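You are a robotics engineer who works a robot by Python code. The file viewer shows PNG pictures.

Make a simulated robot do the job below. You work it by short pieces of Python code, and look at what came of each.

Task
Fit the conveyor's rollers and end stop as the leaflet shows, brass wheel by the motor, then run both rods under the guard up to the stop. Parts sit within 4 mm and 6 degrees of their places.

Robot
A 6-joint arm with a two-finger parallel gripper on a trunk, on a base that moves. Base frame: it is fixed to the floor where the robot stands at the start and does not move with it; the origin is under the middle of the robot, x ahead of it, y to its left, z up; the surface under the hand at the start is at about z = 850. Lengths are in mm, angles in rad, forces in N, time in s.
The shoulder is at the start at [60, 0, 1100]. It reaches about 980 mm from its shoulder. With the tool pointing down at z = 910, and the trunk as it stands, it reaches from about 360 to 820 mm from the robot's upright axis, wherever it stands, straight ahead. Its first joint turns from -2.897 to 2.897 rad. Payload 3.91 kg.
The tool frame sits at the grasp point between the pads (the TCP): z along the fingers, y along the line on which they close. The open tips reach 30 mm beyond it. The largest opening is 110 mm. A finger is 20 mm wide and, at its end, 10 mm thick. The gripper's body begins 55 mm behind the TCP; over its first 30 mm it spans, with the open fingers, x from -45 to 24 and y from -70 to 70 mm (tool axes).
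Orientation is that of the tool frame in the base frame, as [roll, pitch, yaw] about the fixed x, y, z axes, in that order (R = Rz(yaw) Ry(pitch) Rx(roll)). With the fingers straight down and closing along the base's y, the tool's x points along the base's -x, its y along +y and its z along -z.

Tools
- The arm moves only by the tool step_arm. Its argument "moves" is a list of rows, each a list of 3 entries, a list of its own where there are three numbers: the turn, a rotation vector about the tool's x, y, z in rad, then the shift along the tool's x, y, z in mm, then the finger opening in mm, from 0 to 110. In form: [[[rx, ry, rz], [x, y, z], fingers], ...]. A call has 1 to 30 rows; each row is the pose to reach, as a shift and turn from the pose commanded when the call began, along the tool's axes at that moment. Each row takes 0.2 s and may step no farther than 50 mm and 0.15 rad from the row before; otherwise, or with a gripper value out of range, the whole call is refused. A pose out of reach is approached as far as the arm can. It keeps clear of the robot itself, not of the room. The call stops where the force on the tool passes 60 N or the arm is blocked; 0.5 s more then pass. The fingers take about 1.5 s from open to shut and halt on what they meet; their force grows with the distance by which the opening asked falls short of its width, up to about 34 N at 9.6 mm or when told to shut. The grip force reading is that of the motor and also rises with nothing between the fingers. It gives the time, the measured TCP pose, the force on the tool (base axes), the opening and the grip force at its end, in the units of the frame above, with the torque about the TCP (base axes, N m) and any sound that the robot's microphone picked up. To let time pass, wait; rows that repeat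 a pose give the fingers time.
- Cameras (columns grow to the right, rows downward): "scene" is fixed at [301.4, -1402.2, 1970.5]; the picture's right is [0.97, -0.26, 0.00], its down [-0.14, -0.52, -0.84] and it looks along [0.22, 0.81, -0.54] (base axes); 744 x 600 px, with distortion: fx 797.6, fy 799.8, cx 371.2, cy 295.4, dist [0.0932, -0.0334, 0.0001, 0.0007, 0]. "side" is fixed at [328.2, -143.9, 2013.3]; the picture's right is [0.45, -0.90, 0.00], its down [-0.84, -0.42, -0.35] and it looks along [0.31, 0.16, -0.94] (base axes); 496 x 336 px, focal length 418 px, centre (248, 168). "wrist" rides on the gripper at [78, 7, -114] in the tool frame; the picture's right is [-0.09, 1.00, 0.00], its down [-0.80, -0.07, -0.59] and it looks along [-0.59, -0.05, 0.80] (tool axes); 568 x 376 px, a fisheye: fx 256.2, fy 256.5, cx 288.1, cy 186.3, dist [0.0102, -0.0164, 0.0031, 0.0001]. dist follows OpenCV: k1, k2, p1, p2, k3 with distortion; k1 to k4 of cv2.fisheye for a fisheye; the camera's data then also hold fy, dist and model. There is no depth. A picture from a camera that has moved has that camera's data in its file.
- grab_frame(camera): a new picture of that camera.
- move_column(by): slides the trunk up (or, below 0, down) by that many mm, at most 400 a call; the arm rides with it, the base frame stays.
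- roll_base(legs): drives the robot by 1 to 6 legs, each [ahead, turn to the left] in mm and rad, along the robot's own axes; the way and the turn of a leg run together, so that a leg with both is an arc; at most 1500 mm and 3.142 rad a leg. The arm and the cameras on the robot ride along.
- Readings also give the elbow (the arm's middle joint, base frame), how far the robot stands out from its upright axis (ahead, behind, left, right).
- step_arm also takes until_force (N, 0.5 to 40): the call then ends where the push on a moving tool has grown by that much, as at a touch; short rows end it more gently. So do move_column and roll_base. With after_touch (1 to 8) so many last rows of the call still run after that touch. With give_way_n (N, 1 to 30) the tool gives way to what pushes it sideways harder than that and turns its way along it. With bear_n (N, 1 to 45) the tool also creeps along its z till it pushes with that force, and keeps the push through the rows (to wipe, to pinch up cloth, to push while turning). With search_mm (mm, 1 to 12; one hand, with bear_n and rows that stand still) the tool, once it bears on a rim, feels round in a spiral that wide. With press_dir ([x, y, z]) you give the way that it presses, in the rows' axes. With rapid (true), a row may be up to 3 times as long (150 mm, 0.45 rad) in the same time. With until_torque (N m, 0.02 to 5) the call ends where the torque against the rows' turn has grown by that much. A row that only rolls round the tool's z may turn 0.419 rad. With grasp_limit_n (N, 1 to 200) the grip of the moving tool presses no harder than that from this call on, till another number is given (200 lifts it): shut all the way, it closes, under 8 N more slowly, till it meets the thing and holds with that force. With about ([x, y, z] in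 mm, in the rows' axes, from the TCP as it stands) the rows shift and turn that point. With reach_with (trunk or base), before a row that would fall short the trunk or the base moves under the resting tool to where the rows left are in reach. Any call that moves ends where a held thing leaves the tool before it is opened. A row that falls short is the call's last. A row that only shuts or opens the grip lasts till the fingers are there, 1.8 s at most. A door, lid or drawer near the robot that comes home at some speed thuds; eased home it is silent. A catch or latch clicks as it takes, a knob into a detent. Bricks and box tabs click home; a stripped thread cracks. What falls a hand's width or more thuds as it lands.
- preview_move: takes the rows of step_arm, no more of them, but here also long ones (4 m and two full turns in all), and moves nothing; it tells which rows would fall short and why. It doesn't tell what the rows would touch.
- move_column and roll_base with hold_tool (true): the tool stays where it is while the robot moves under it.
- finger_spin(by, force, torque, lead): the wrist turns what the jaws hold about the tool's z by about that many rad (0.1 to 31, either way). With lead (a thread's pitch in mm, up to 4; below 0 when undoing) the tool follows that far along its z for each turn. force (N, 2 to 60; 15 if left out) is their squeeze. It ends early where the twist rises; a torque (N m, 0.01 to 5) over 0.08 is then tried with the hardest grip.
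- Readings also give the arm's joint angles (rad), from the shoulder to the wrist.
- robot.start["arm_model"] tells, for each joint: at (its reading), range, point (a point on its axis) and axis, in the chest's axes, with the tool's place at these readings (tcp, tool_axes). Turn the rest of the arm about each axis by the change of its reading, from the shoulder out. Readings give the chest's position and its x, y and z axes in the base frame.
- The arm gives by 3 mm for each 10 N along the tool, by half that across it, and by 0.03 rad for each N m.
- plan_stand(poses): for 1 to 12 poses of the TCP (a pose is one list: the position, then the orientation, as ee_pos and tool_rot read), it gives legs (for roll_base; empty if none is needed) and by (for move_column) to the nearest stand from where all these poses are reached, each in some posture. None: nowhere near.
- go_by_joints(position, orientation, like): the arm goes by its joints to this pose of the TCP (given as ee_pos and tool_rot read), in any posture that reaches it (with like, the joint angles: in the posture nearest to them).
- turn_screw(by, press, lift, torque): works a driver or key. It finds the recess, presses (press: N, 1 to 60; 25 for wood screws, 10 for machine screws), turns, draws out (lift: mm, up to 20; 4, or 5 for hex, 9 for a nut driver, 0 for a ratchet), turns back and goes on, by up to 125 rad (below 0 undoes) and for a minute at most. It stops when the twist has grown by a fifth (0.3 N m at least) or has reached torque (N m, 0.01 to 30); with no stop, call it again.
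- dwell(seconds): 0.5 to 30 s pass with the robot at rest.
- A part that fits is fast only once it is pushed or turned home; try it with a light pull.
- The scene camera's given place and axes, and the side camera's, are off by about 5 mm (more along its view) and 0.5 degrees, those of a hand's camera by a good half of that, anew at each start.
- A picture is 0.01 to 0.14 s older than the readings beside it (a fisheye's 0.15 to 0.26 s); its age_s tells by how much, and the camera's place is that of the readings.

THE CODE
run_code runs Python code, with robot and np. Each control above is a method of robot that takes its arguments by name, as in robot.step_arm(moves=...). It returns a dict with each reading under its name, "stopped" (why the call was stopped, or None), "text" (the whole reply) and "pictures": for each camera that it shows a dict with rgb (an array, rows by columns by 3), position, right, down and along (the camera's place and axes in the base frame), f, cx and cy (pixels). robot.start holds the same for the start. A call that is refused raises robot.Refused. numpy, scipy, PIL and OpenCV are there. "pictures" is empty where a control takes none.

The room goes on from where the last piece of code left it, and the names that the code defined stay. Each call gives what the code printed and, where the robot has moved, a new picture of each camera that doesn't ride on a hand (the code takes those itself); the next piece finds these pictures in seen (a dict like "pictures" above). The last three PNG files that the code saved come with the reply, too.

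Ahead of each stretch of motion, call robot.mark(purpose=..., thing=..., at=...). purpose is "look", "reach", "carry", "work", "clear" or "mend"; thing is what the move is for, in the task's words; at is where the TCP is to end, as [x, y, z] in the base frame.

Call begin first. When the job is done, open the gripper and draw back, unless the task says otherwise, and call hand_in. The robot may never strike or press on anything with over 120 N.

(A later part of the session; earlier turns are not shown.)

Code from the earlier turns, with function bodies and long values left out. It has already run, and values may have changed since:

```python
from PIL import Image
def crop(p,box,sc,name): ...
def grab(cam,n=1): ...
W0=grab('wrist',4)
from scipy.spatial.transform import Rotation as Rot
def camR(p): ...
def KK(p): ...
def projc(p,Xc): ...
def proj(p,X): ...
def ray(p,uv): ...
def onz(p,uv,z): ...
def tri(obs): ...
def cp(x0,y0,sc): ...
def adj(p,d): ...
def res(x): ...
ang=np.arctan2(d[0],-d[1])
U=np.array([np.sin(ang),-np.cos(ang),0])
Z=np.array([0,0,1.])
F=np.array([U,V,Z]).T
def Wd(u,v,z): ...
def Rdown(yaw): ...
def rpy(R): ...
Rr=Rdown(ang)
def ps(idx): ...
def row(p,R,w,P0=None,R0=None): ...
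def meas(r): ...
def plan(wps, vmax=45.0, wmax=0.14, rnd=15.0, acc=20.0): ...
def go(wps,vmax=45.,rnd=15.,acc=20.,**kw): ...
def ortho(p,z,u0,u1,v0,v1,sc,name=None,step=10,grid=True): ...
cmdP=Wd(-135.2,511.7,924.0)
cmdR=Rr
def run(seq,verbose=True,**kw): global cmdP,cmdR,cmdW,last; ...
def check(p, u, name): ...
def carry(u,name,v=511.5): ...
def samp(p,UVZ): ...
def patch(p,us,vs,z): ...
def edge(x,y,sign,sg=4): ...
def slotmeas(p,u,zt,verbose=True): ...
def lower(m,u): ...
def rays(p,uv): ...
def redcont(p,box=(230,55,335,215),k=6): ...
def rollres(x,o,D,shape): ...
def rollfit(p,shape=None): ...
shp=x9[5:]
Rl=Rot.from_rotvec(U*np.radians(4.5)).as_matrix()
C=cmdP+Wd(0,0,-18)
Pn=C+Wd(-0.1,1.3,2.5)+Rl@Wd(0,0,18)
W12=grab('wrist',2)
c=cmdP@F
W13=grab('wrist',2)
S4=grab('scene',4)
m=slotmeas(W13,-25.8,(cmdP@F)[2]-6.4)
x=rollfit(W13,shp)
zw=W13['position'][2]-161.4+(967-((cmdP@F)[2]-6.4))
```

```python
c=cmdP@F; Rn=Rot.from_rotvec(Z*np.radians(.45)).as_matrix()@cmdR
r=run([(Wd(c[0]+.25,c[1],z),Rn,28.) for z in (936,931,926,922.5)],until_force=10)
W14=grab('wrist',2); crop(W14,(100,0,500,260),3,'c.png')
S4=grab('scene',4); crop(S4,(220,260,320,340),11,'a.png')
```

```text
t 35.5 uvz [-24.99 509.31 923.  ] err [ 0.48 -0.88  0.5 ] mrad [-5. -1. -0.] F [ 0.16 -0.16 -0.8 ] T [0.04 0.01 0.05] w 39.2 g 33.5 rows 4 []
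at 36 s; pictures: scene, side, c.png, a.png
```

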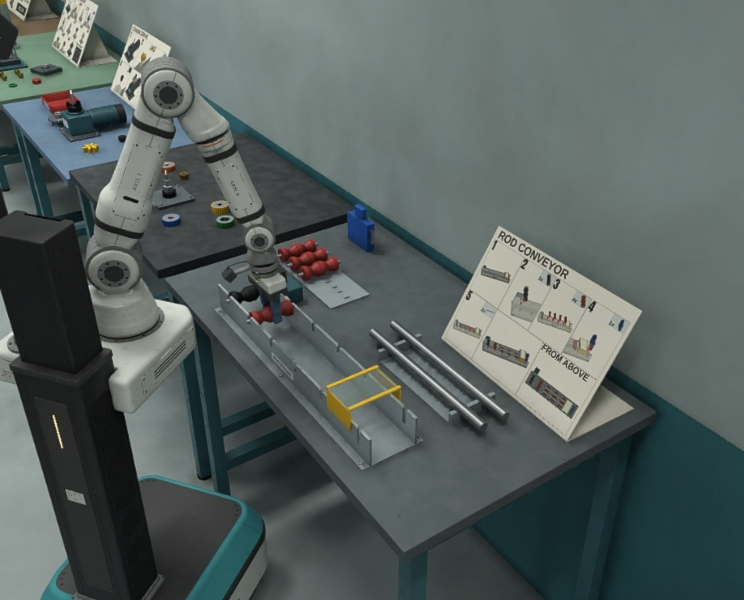

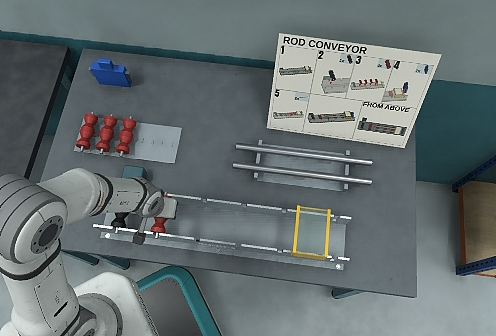

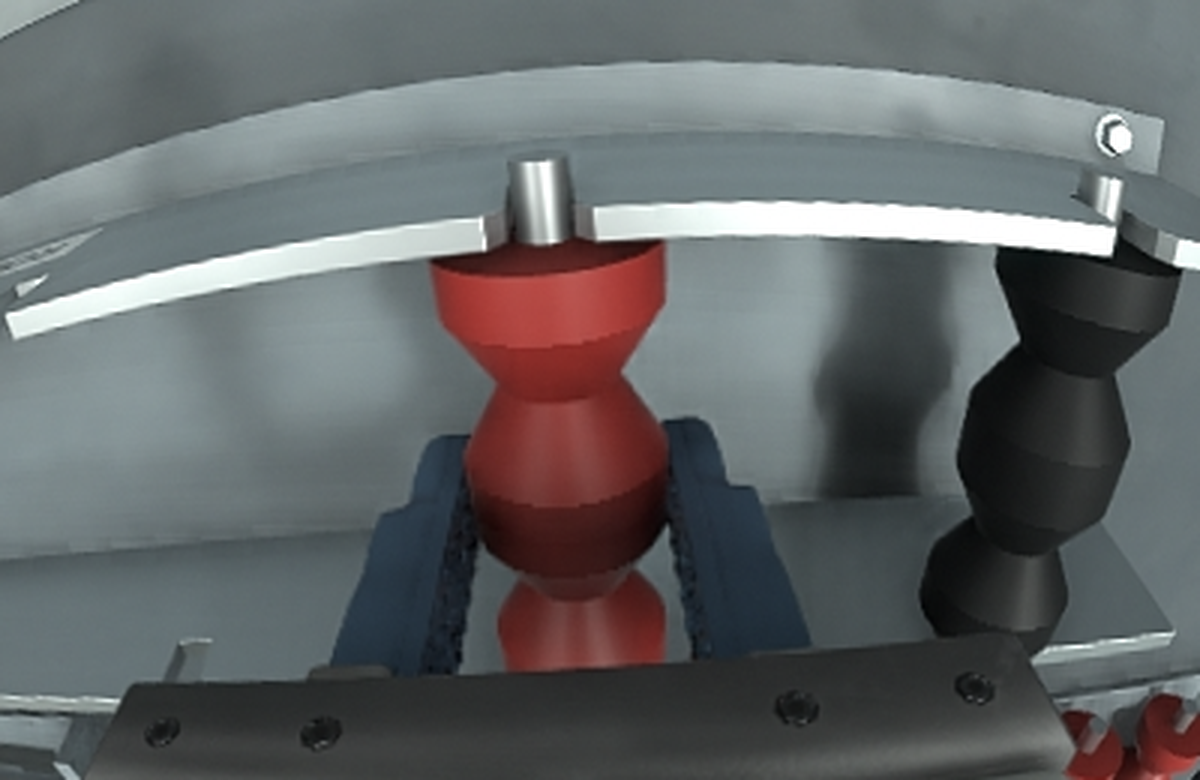

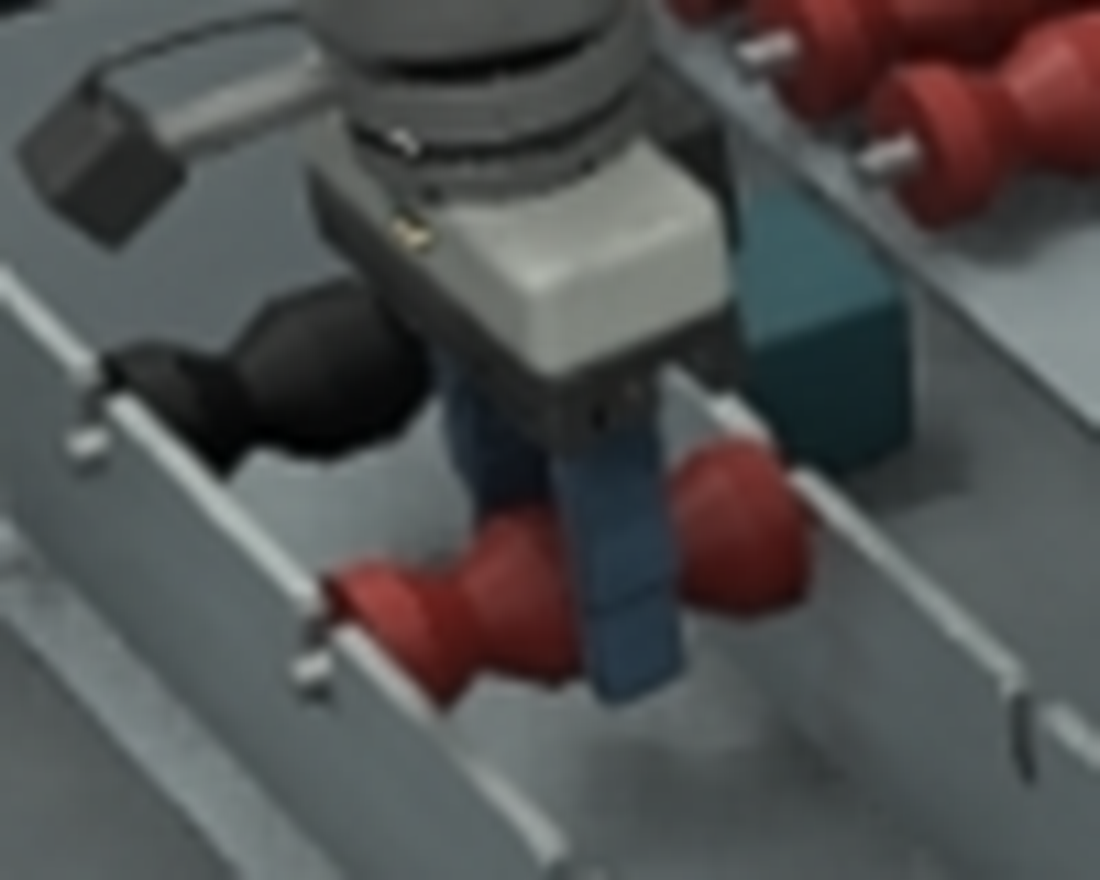

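```python
def fetch(u,prev,name):
    robot.mark(purpose='clear',thing=prev,at=cmdP.tolist())
    run([(cmdP,cmdR,50.)])
    robot.mark(purpose='reach',thing=name,at=Wd(u,741,894).tolist())
    c=cmdP@F
    r=go([(Wd(c[0],c[1],990),Rr,50),(Wd(u,741.2,965),Rr,50),(Wd(u,741.2,895),Rr,50)],vmax=40,acc=11,rnd=12)
    assert not r['stopped'] and np.linalg.norm(r['force'])<4
    return grab('wrist',1)
Rq=Rdown(ang+np.radians(.2))
def carry(u,name,v=511.6):
    r=run([(cmdP,cmdR,28.)]); assert 37<r['width']<41
    robot.mark(purpose='carry',thing=name,at=Wd(u,v,923).tolist())
    c=cmdP@F
    seq=plan([(Wd(c[0],c[1],986),Rr,28),(Wd(u,v,990),Rq,28),(Wd(u,v,971),Rq,28)],vmax=44,acc=13,rnd=10)
    seq+=[(Wd(u,v,z),Rq,28.) for z in (967,964)]
    run(seq)
    p=grab('wrist',2); m=slotmeas(p,u,964); x=rollfit(p,shp); print('centre - wall_mid',x[1]-m['wall_mid'],'du',m['slot']-x[0])
    return p,m,x
p=fetch(-186.7,'first red roller','second red roller'); crop(p,(100,0,500,260),2,'a.png')
W15,m,x=carry(84.1,'second red roller'); crop(W15,(100,0,500,260),3,'b.png')
ortho(W15,W15['position'][2]-158.4,-50,330,425,600,4,'c.png')
```

```text
t 36.3 uvz [-25.02 509.21 922.9 ] err [ 0.45 -0.98  0.4 ] mrad [-2. -3. -2.] F [ 0.22 -0.29  0.4 ] T [-0.01  0.01  0.01] w 50.1 g 0.1 rows 1 ['mean force: [0.17, -0.22, -0.34]']
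t 39.5 uvz [-186.28  740.54  893.7 ] err [ 0.42 -0.66 -1.3 ] mrad [-7. -1.  4.] F [-0.73  0.04 -0.5 ] T [-0.03 -0.01  0.01] w 50.1 g 0.1 rows 14 []
t 40.2 uvz [-186.97  740.36  893.4 ] err [-0.27 -0.84 -1.6 ] mrad [-7. -1.  4.] F [ 0.75 -0.58  2.1 ] T [-0.04 -0.04 -0.02] w 38.9 g 34.0 rows 1 ['mean force: [0.58, -0.84, 1.02]']
t 43.8 uvz [ 83.7  511.95 963.2 ] err [-0.4   0.35 -0.8 ] mrad [-7. -1.  0.] F [-0.53  0.61 -1.7 ] T [0.02 0.03 0.  ] w 38.9 g 34.0 rows 16 []
{'wall_mid': 456.05, 'thick': 5.5, 'slot': 83.55, 'slotw': 16.1, 'ru': 83.9, 'rd': 39.4, 'face': 460.05, 'gap': 1.0, 'du': -0.35, 'face_rel': 25.8}
centre rel cam [   5.87   76.11 -132.76] yaw,pitch deg [ 0.17 -0.3 ] [] rms 0.1921662247082594
centre - wall_mid 54.30625759051105 du -0.40519249050872475
at 44 s; pictures: scene, side, a.png, b.png, c.png
```

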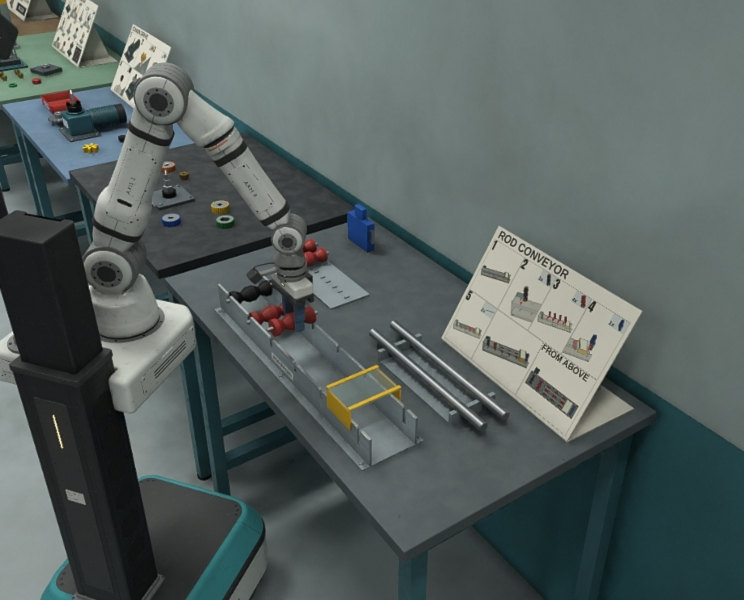

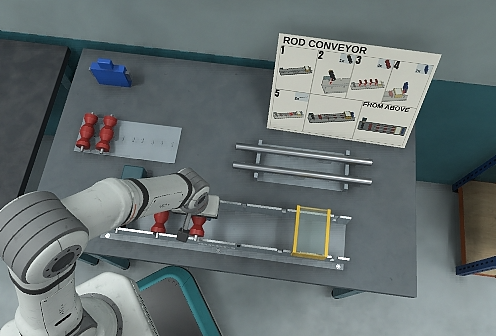

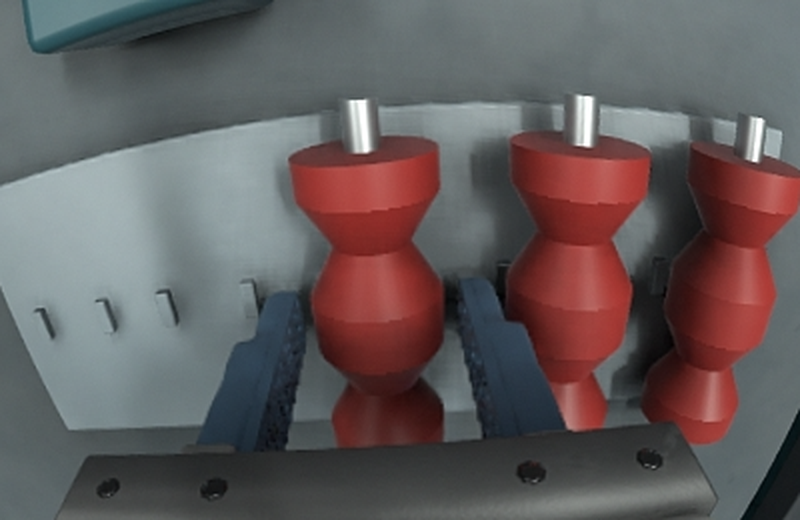

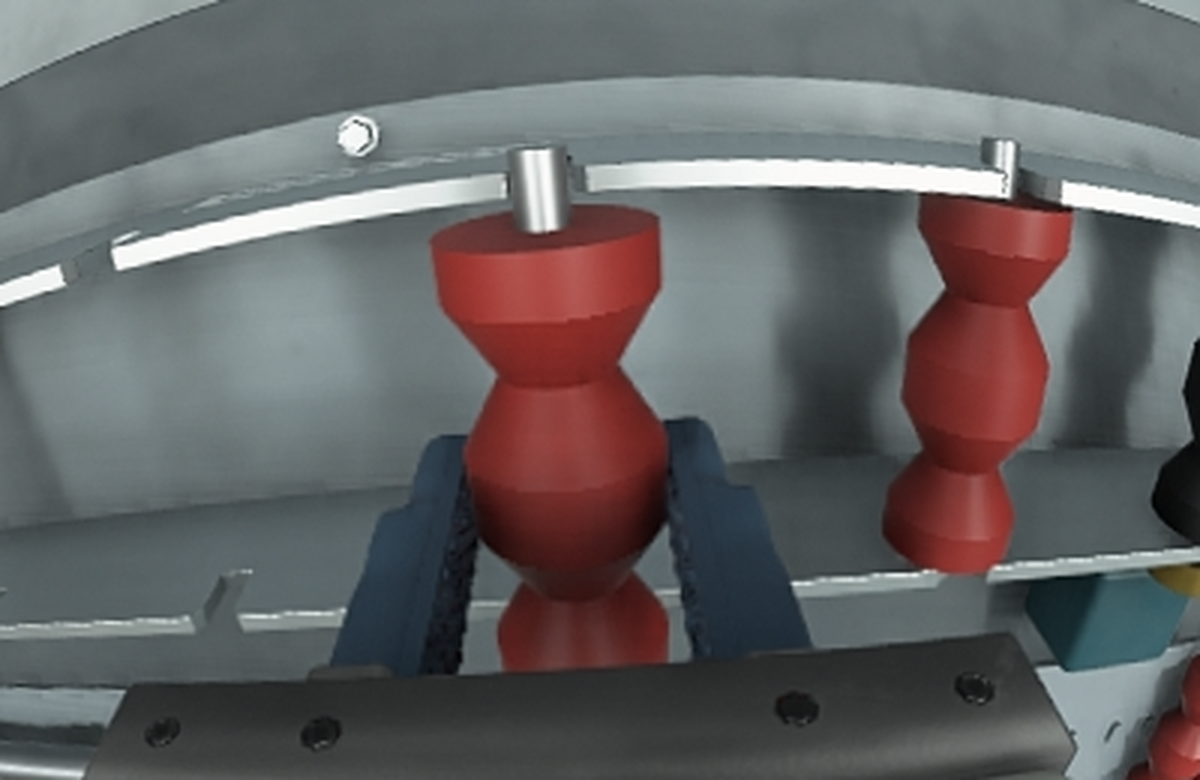

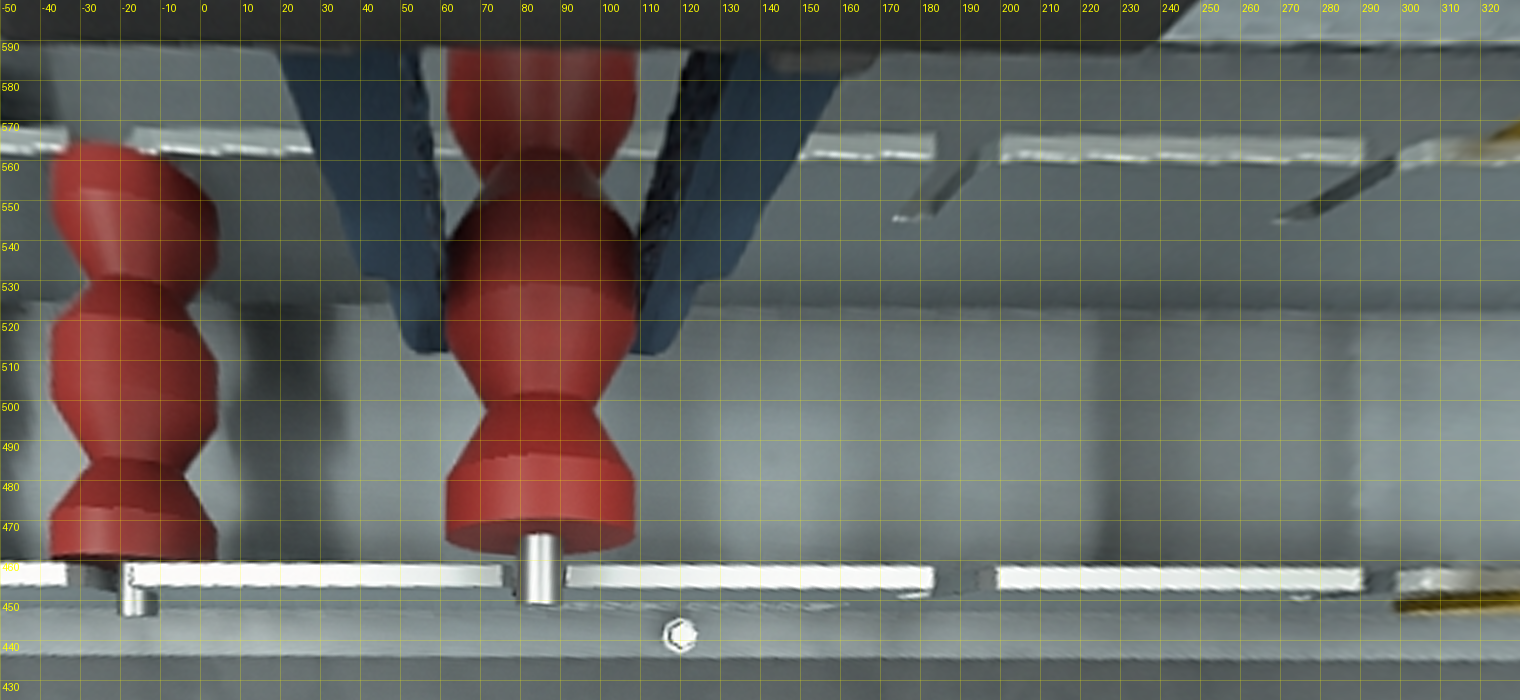

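```python
def lower(m,x):
    c=cmdP@F; du=(m['du']+m['slot']-x[0])/2; dv=((1.4-m['gap'])+(54.6-(x[1]-m['wall_mid'])))/2
    assert abs(du)<2 and abs(dv)<2 and 15.5<m['slotw']<18 and 38.5<m['rd']<40.5 and abs(x[4])<.02
    r=run([(Wd(c[0]+du,c[1]+dv,z),cmdR,28.) for z in (961,950,938,927,923)],until_force=9)
    return grab('wrist',1)
p=lower(m,x); crop(p,(100,0,500,260),3,'c.png')
S4=grab('scene',4); crop(S4,(220,260,350,380),8,'a.png')
```

```text
t 45.9 uvz [ 84.19 510.94 923.3 ] err [ 0.47 -1.01  0.3 ] mrad [-7. -1.  0.] F [ 2.93 -0.69 -1.8 ] T [-0.02 -0.03 -0.01] w 38.9 g 33.9 rows 5 []
at 46 s; pictures: scene, side, c.png, a.png
```

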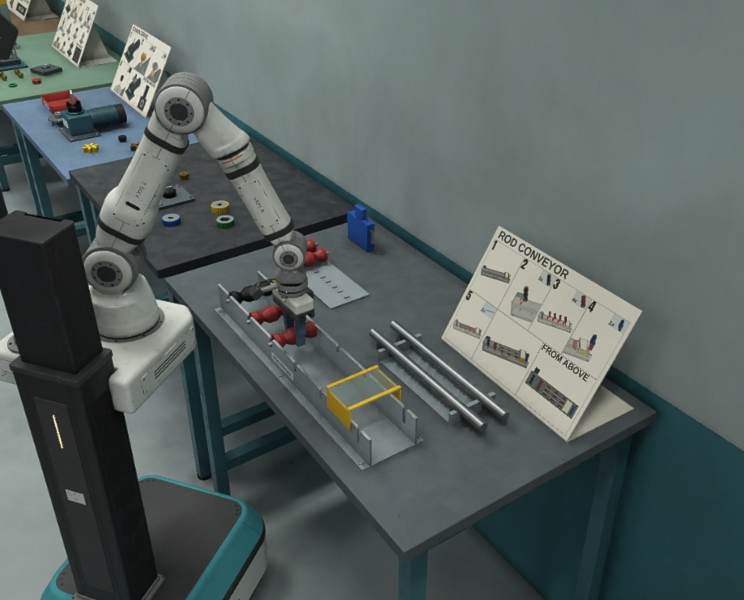

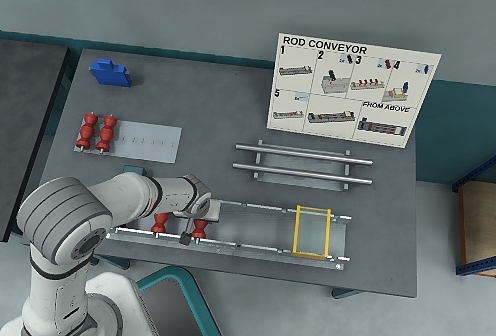

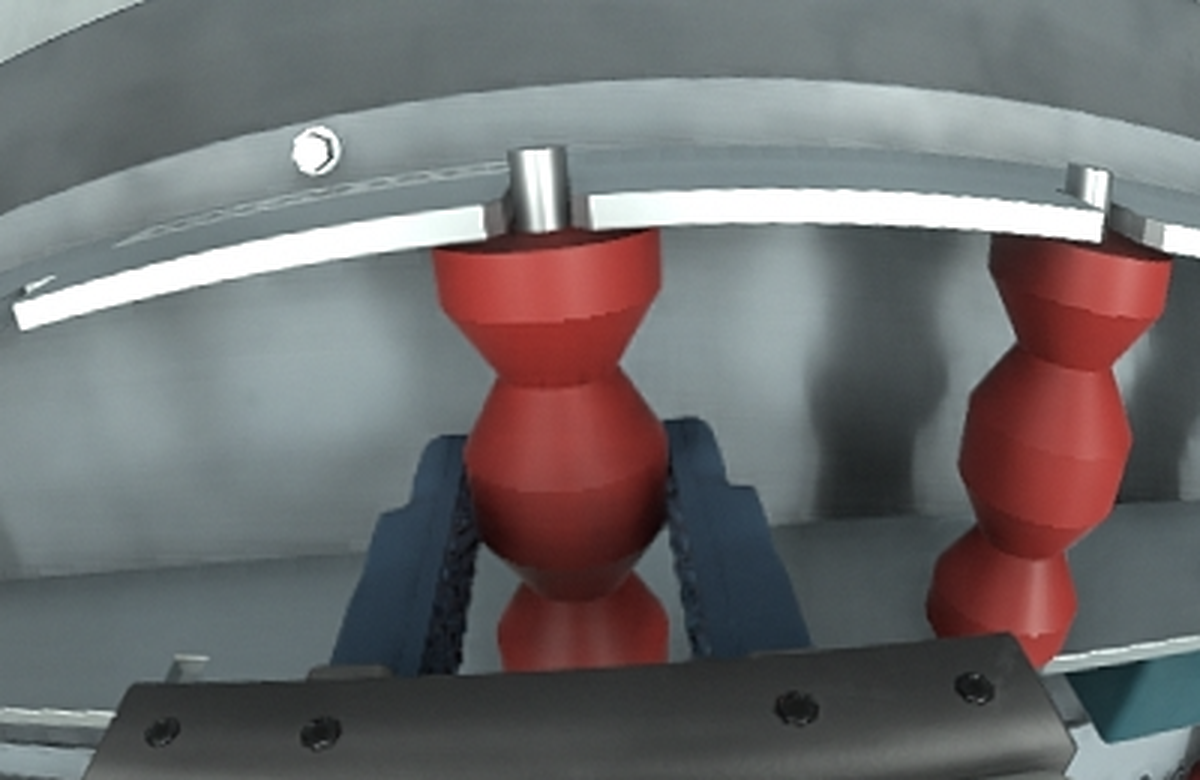

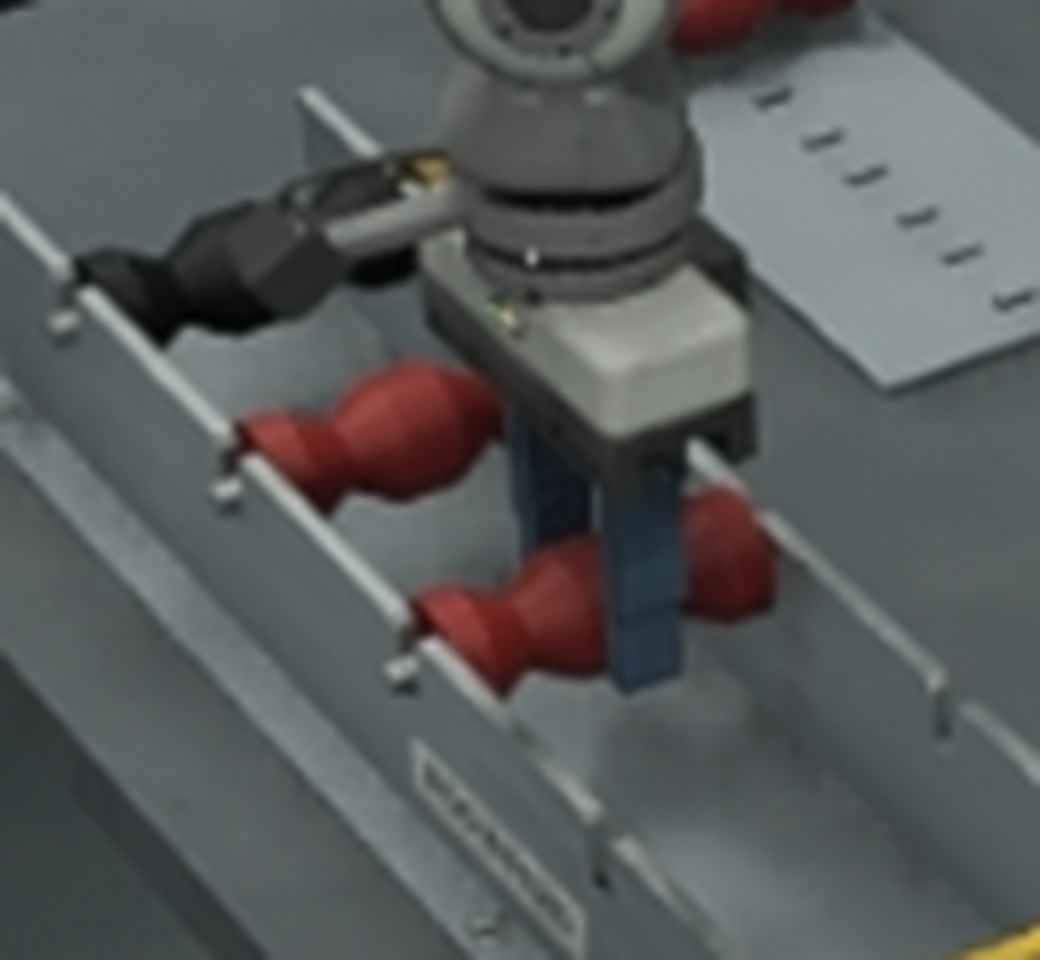

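```python
p=fetch(-246.7,'second red roller','third red roller'); crop(p,(100,0,500,260),2,'a.png')
W16,m,x=carry(193.5,'third red roller',v=511.7); crop(W16,(100,0,500,260),3,'b.png')
ortho(W16,W16['position'][2]-158.4,60,440,425,600,4,'c.png')
```

```text
t 46.7 uvz [ 83.55 510.31 921.9 ] err [-0.17 -1.64 -1.1 ] mrad [-7. -1.  0.] F [ 0.12 -0.57  0.4 ] T [-0.01  0.    0.03] w 50.1 g 0.0 rows 1 ['mean force: [0.08, -1.04, -0.6]']
t 50.4 uvz [-248.52  739.77  894.  ] err [-1.82 -1.43 -1.  ] mrad [-5. -1.  1.] F [ 0.38 -0.13 -0.2 ] T [0.   0.01 0.  ] w 50.1 g 0.0 rows 17 []
t 51.2 uvz [-247.51  739.32  895.  ] err [-0.81 -1.88  0.  ] mrad [-5. -3.  1.] F [ 3.54 -0.48  1.7 ] T [-0.02 -0.09  0.  ] w 39.0 g 33.9 rows 1 ['mean force: [0.58, -1.55, 0.81]']
t 55.4 uvz [192.39 511.85 963.  ] err [-1.11  0.15 -1.  ] mrad [-5.  1. -3.] F [-0.5  0.7 -1.9] T [0.03 0.03 0.01] w 39.0 g 34.6 rows 19 []
{'wall_mid': 455.45, 'thick': 5.5, 'slot': 195.0, 'slotw': 16.4, 'ru': 192.5, 'rd': 39.0, 'face': 459.85, 'gap': 1.4, 'du': 2.5, 'face_rel': 26.4}
centre rel cam [   5.92   76.99 -134.16] yaw,pitch deg [ 0.04 -0.35] [] rms 0.17645868832729228
centre - wall_mid 54.98587263695134 du 2.438753309329684
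at 55 s; pictures: scene, side, a.png, b.png, c.png
```

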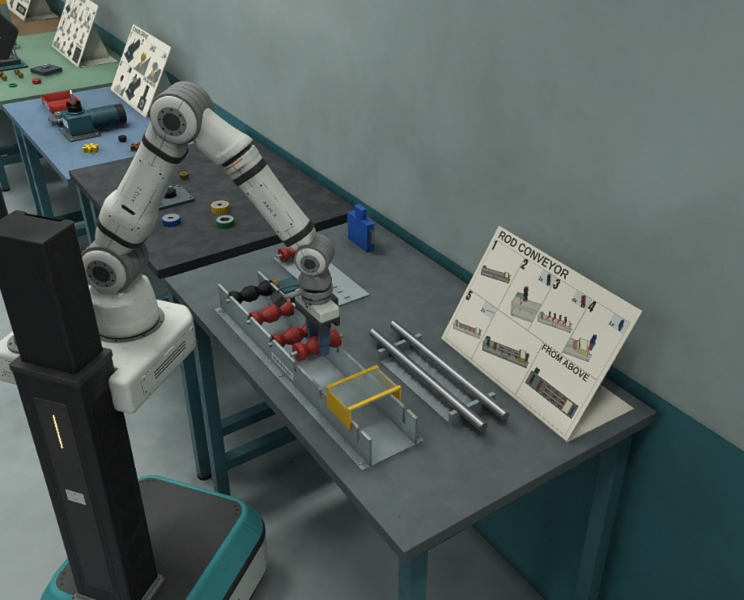

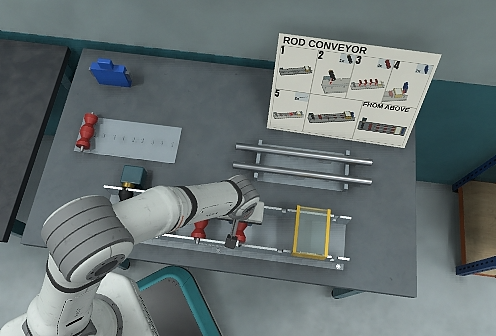

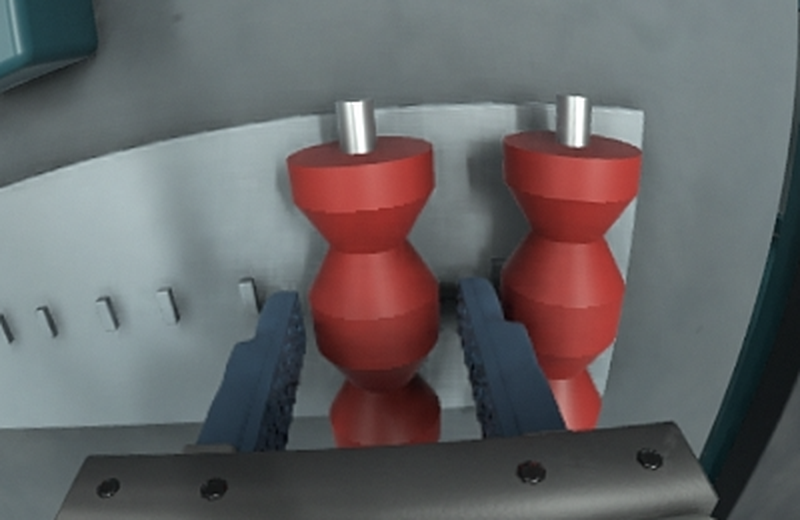

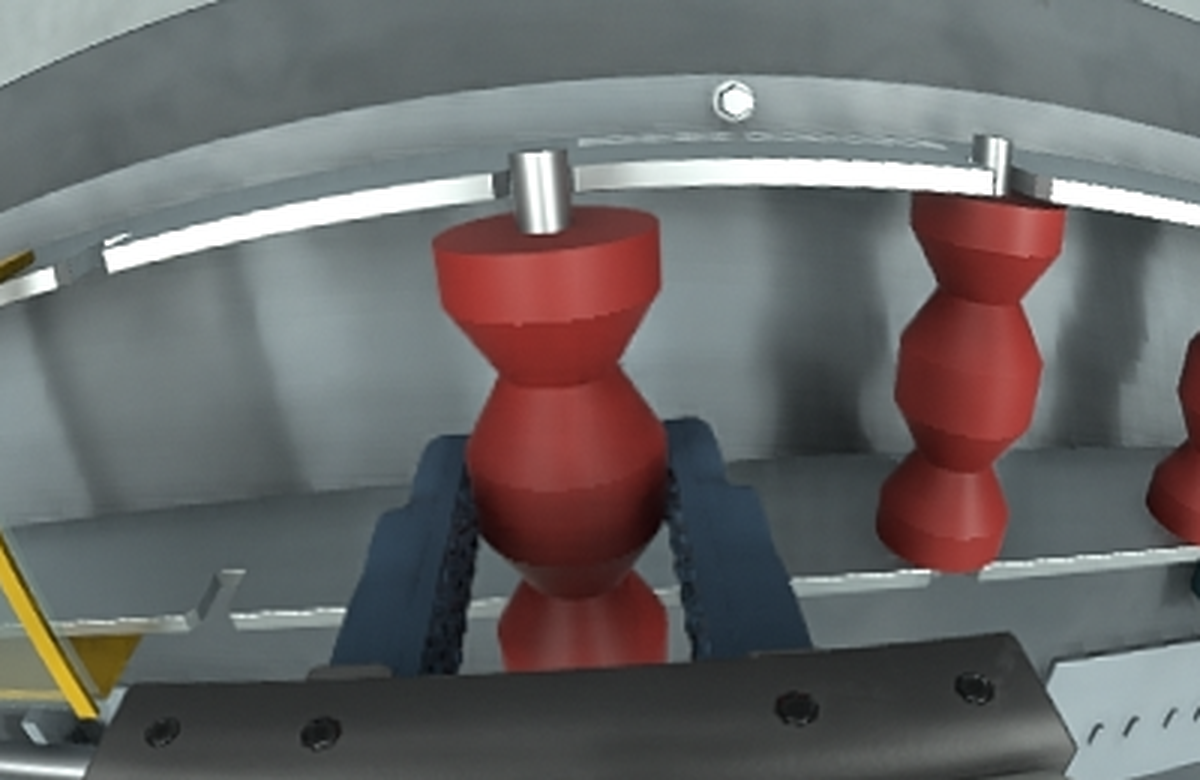

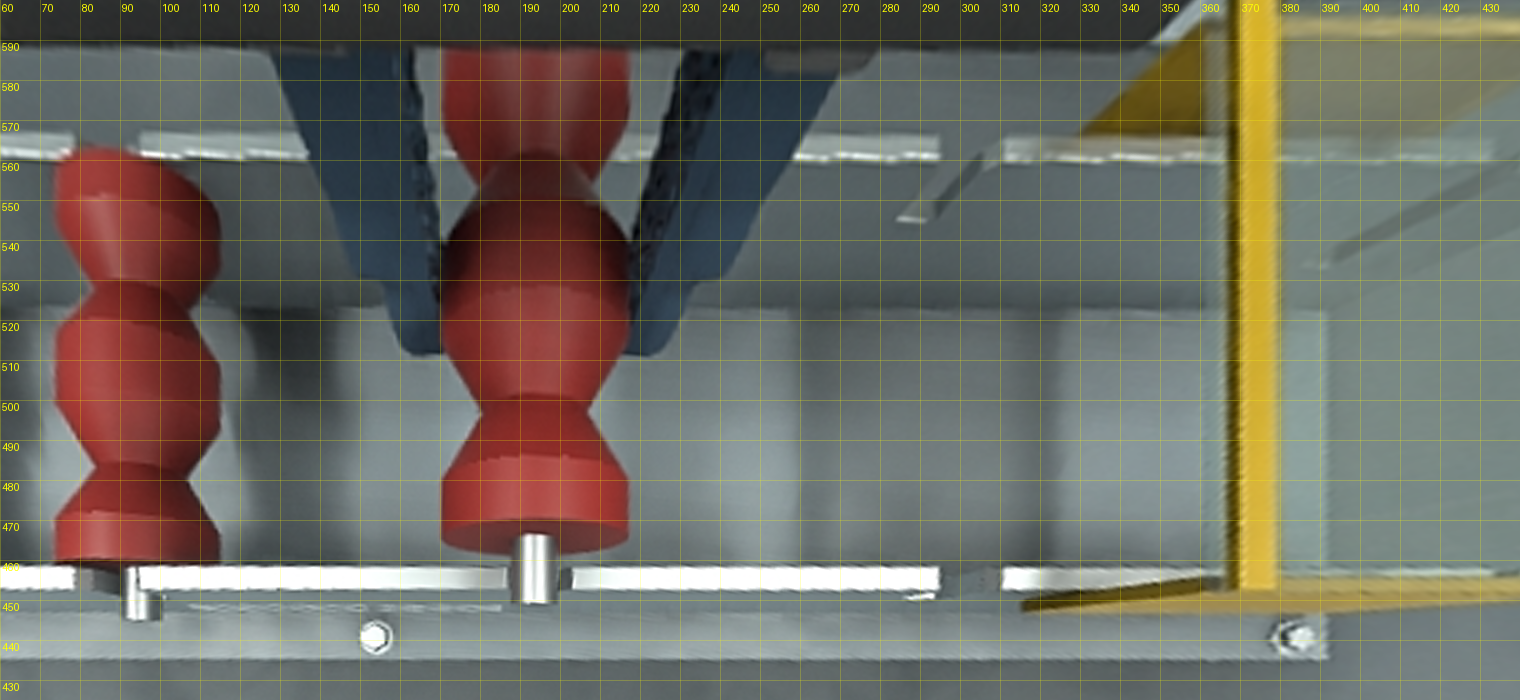

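```python
c=cmdP@F
r=run([(Wd(c[0]+2.1,c[1]-.1,z),cmdR,28.) for z in (962,950,938,928,923.8)],until_force=9)
p=grab('wrist',1); crop(p,(100,0,500,260),3,'c.png'); slotmeas(p,195,(cmdP@F)[2])
S4=grab('scene',4); crop(S4,(260,300,430,440),7,'a.png')
```

```text
t 57.5 uvz [193.68 511.61 924.9 ] err [-1.92  0.01  1.1 ] mrad [-3.  1. -3.] F [ 1.22 -1.06 -2.1 ] T [0.   0.   0.02] w 39.0 g 34.4 rows 5 []
{'wall_mid': 456.1, 'thick': 5.2, 'slot': 195.45, 'slotw': 15.9, 'ru': 195.25, 'rd': 38.9, 'face': 460.9, 'gap': 1.8, 'du': 0.2, 'face_rel': 26.5}
at 57 s; pictures: scene, side, c.png, a.png
```

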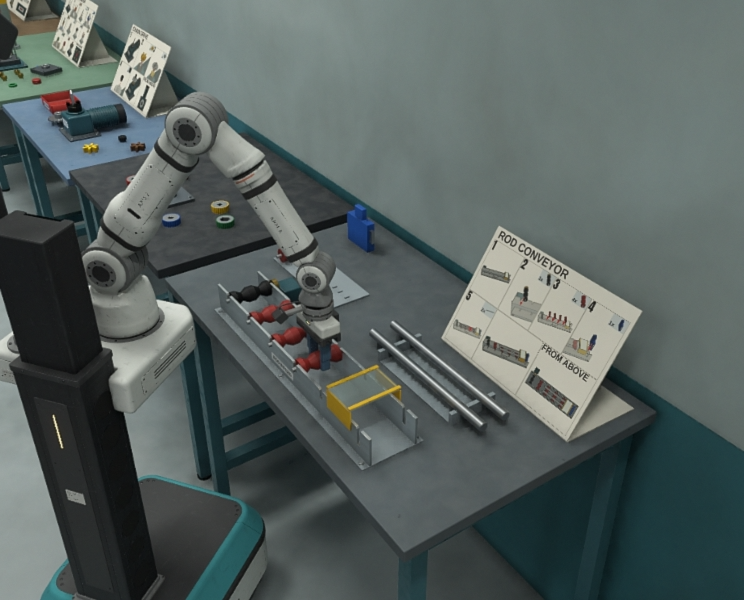

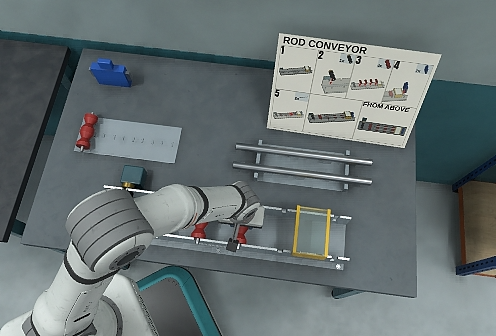

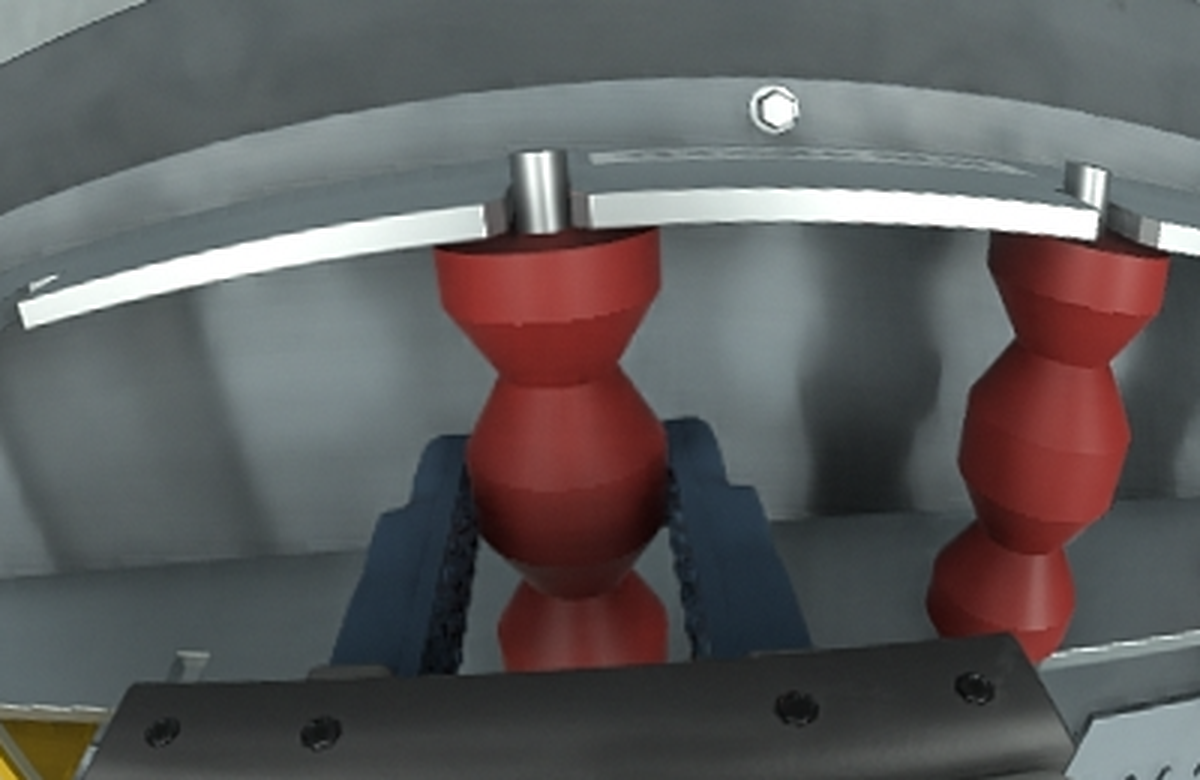

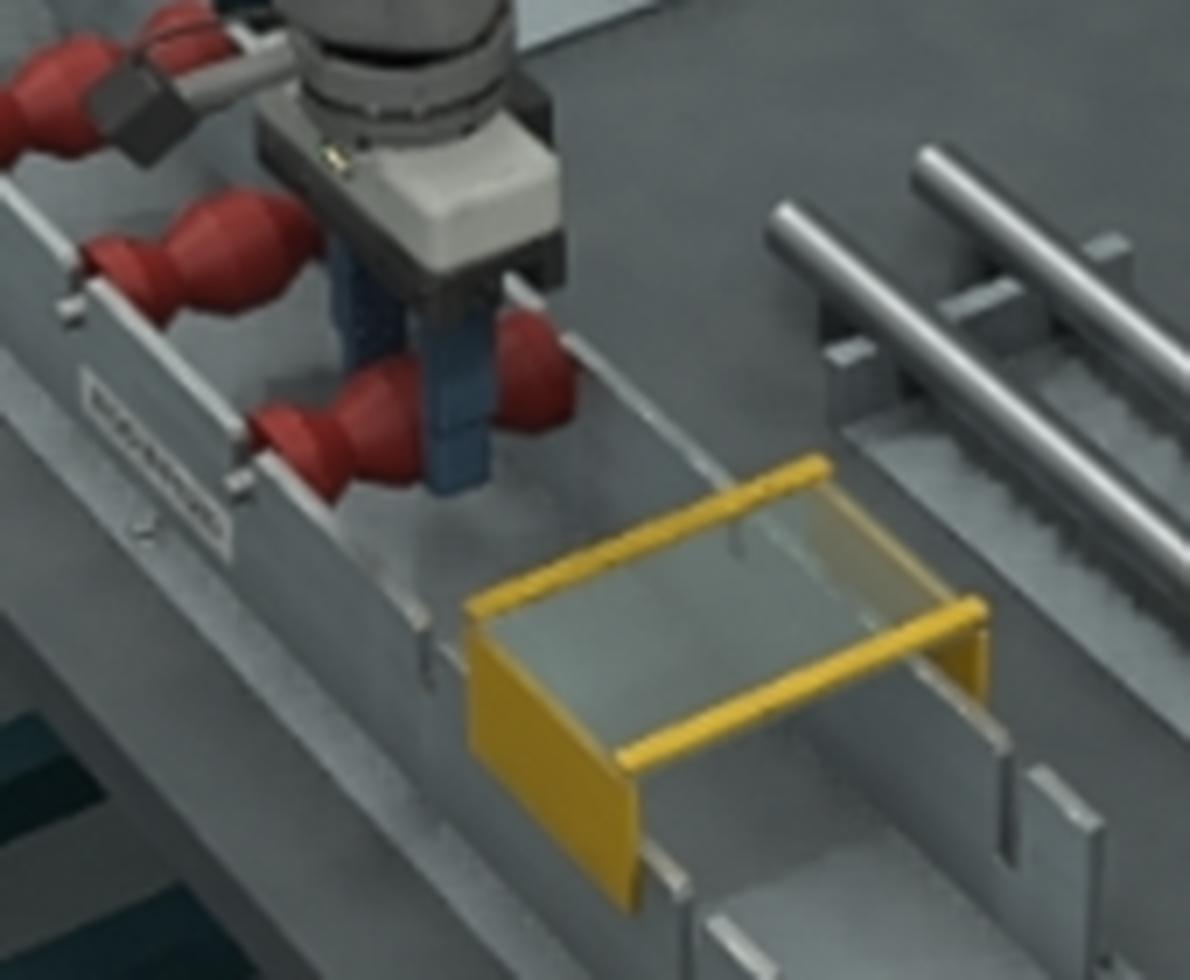

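```python
W17=grab('wrist',3)
crop(W17,(0,60,200,260),6,'a.png'); crop(W16,(20,60,220,260),6,'b.png')
im=Image.new('RGB',(1600,900))
im.paste(Image.fromarray(W0['rgb']).crop((360,125,460,225)).resize((800,800),Image.LANCZOS),(0,0))
im.paste(Image.fromarray(W17['rgb']).crop((305,125,405,225)).resize((800,800),Image.LANCZOS),(800,0)); im.save('c.png')
```

```text
at 57 s; pictures: a.png, b.png, c.png
```

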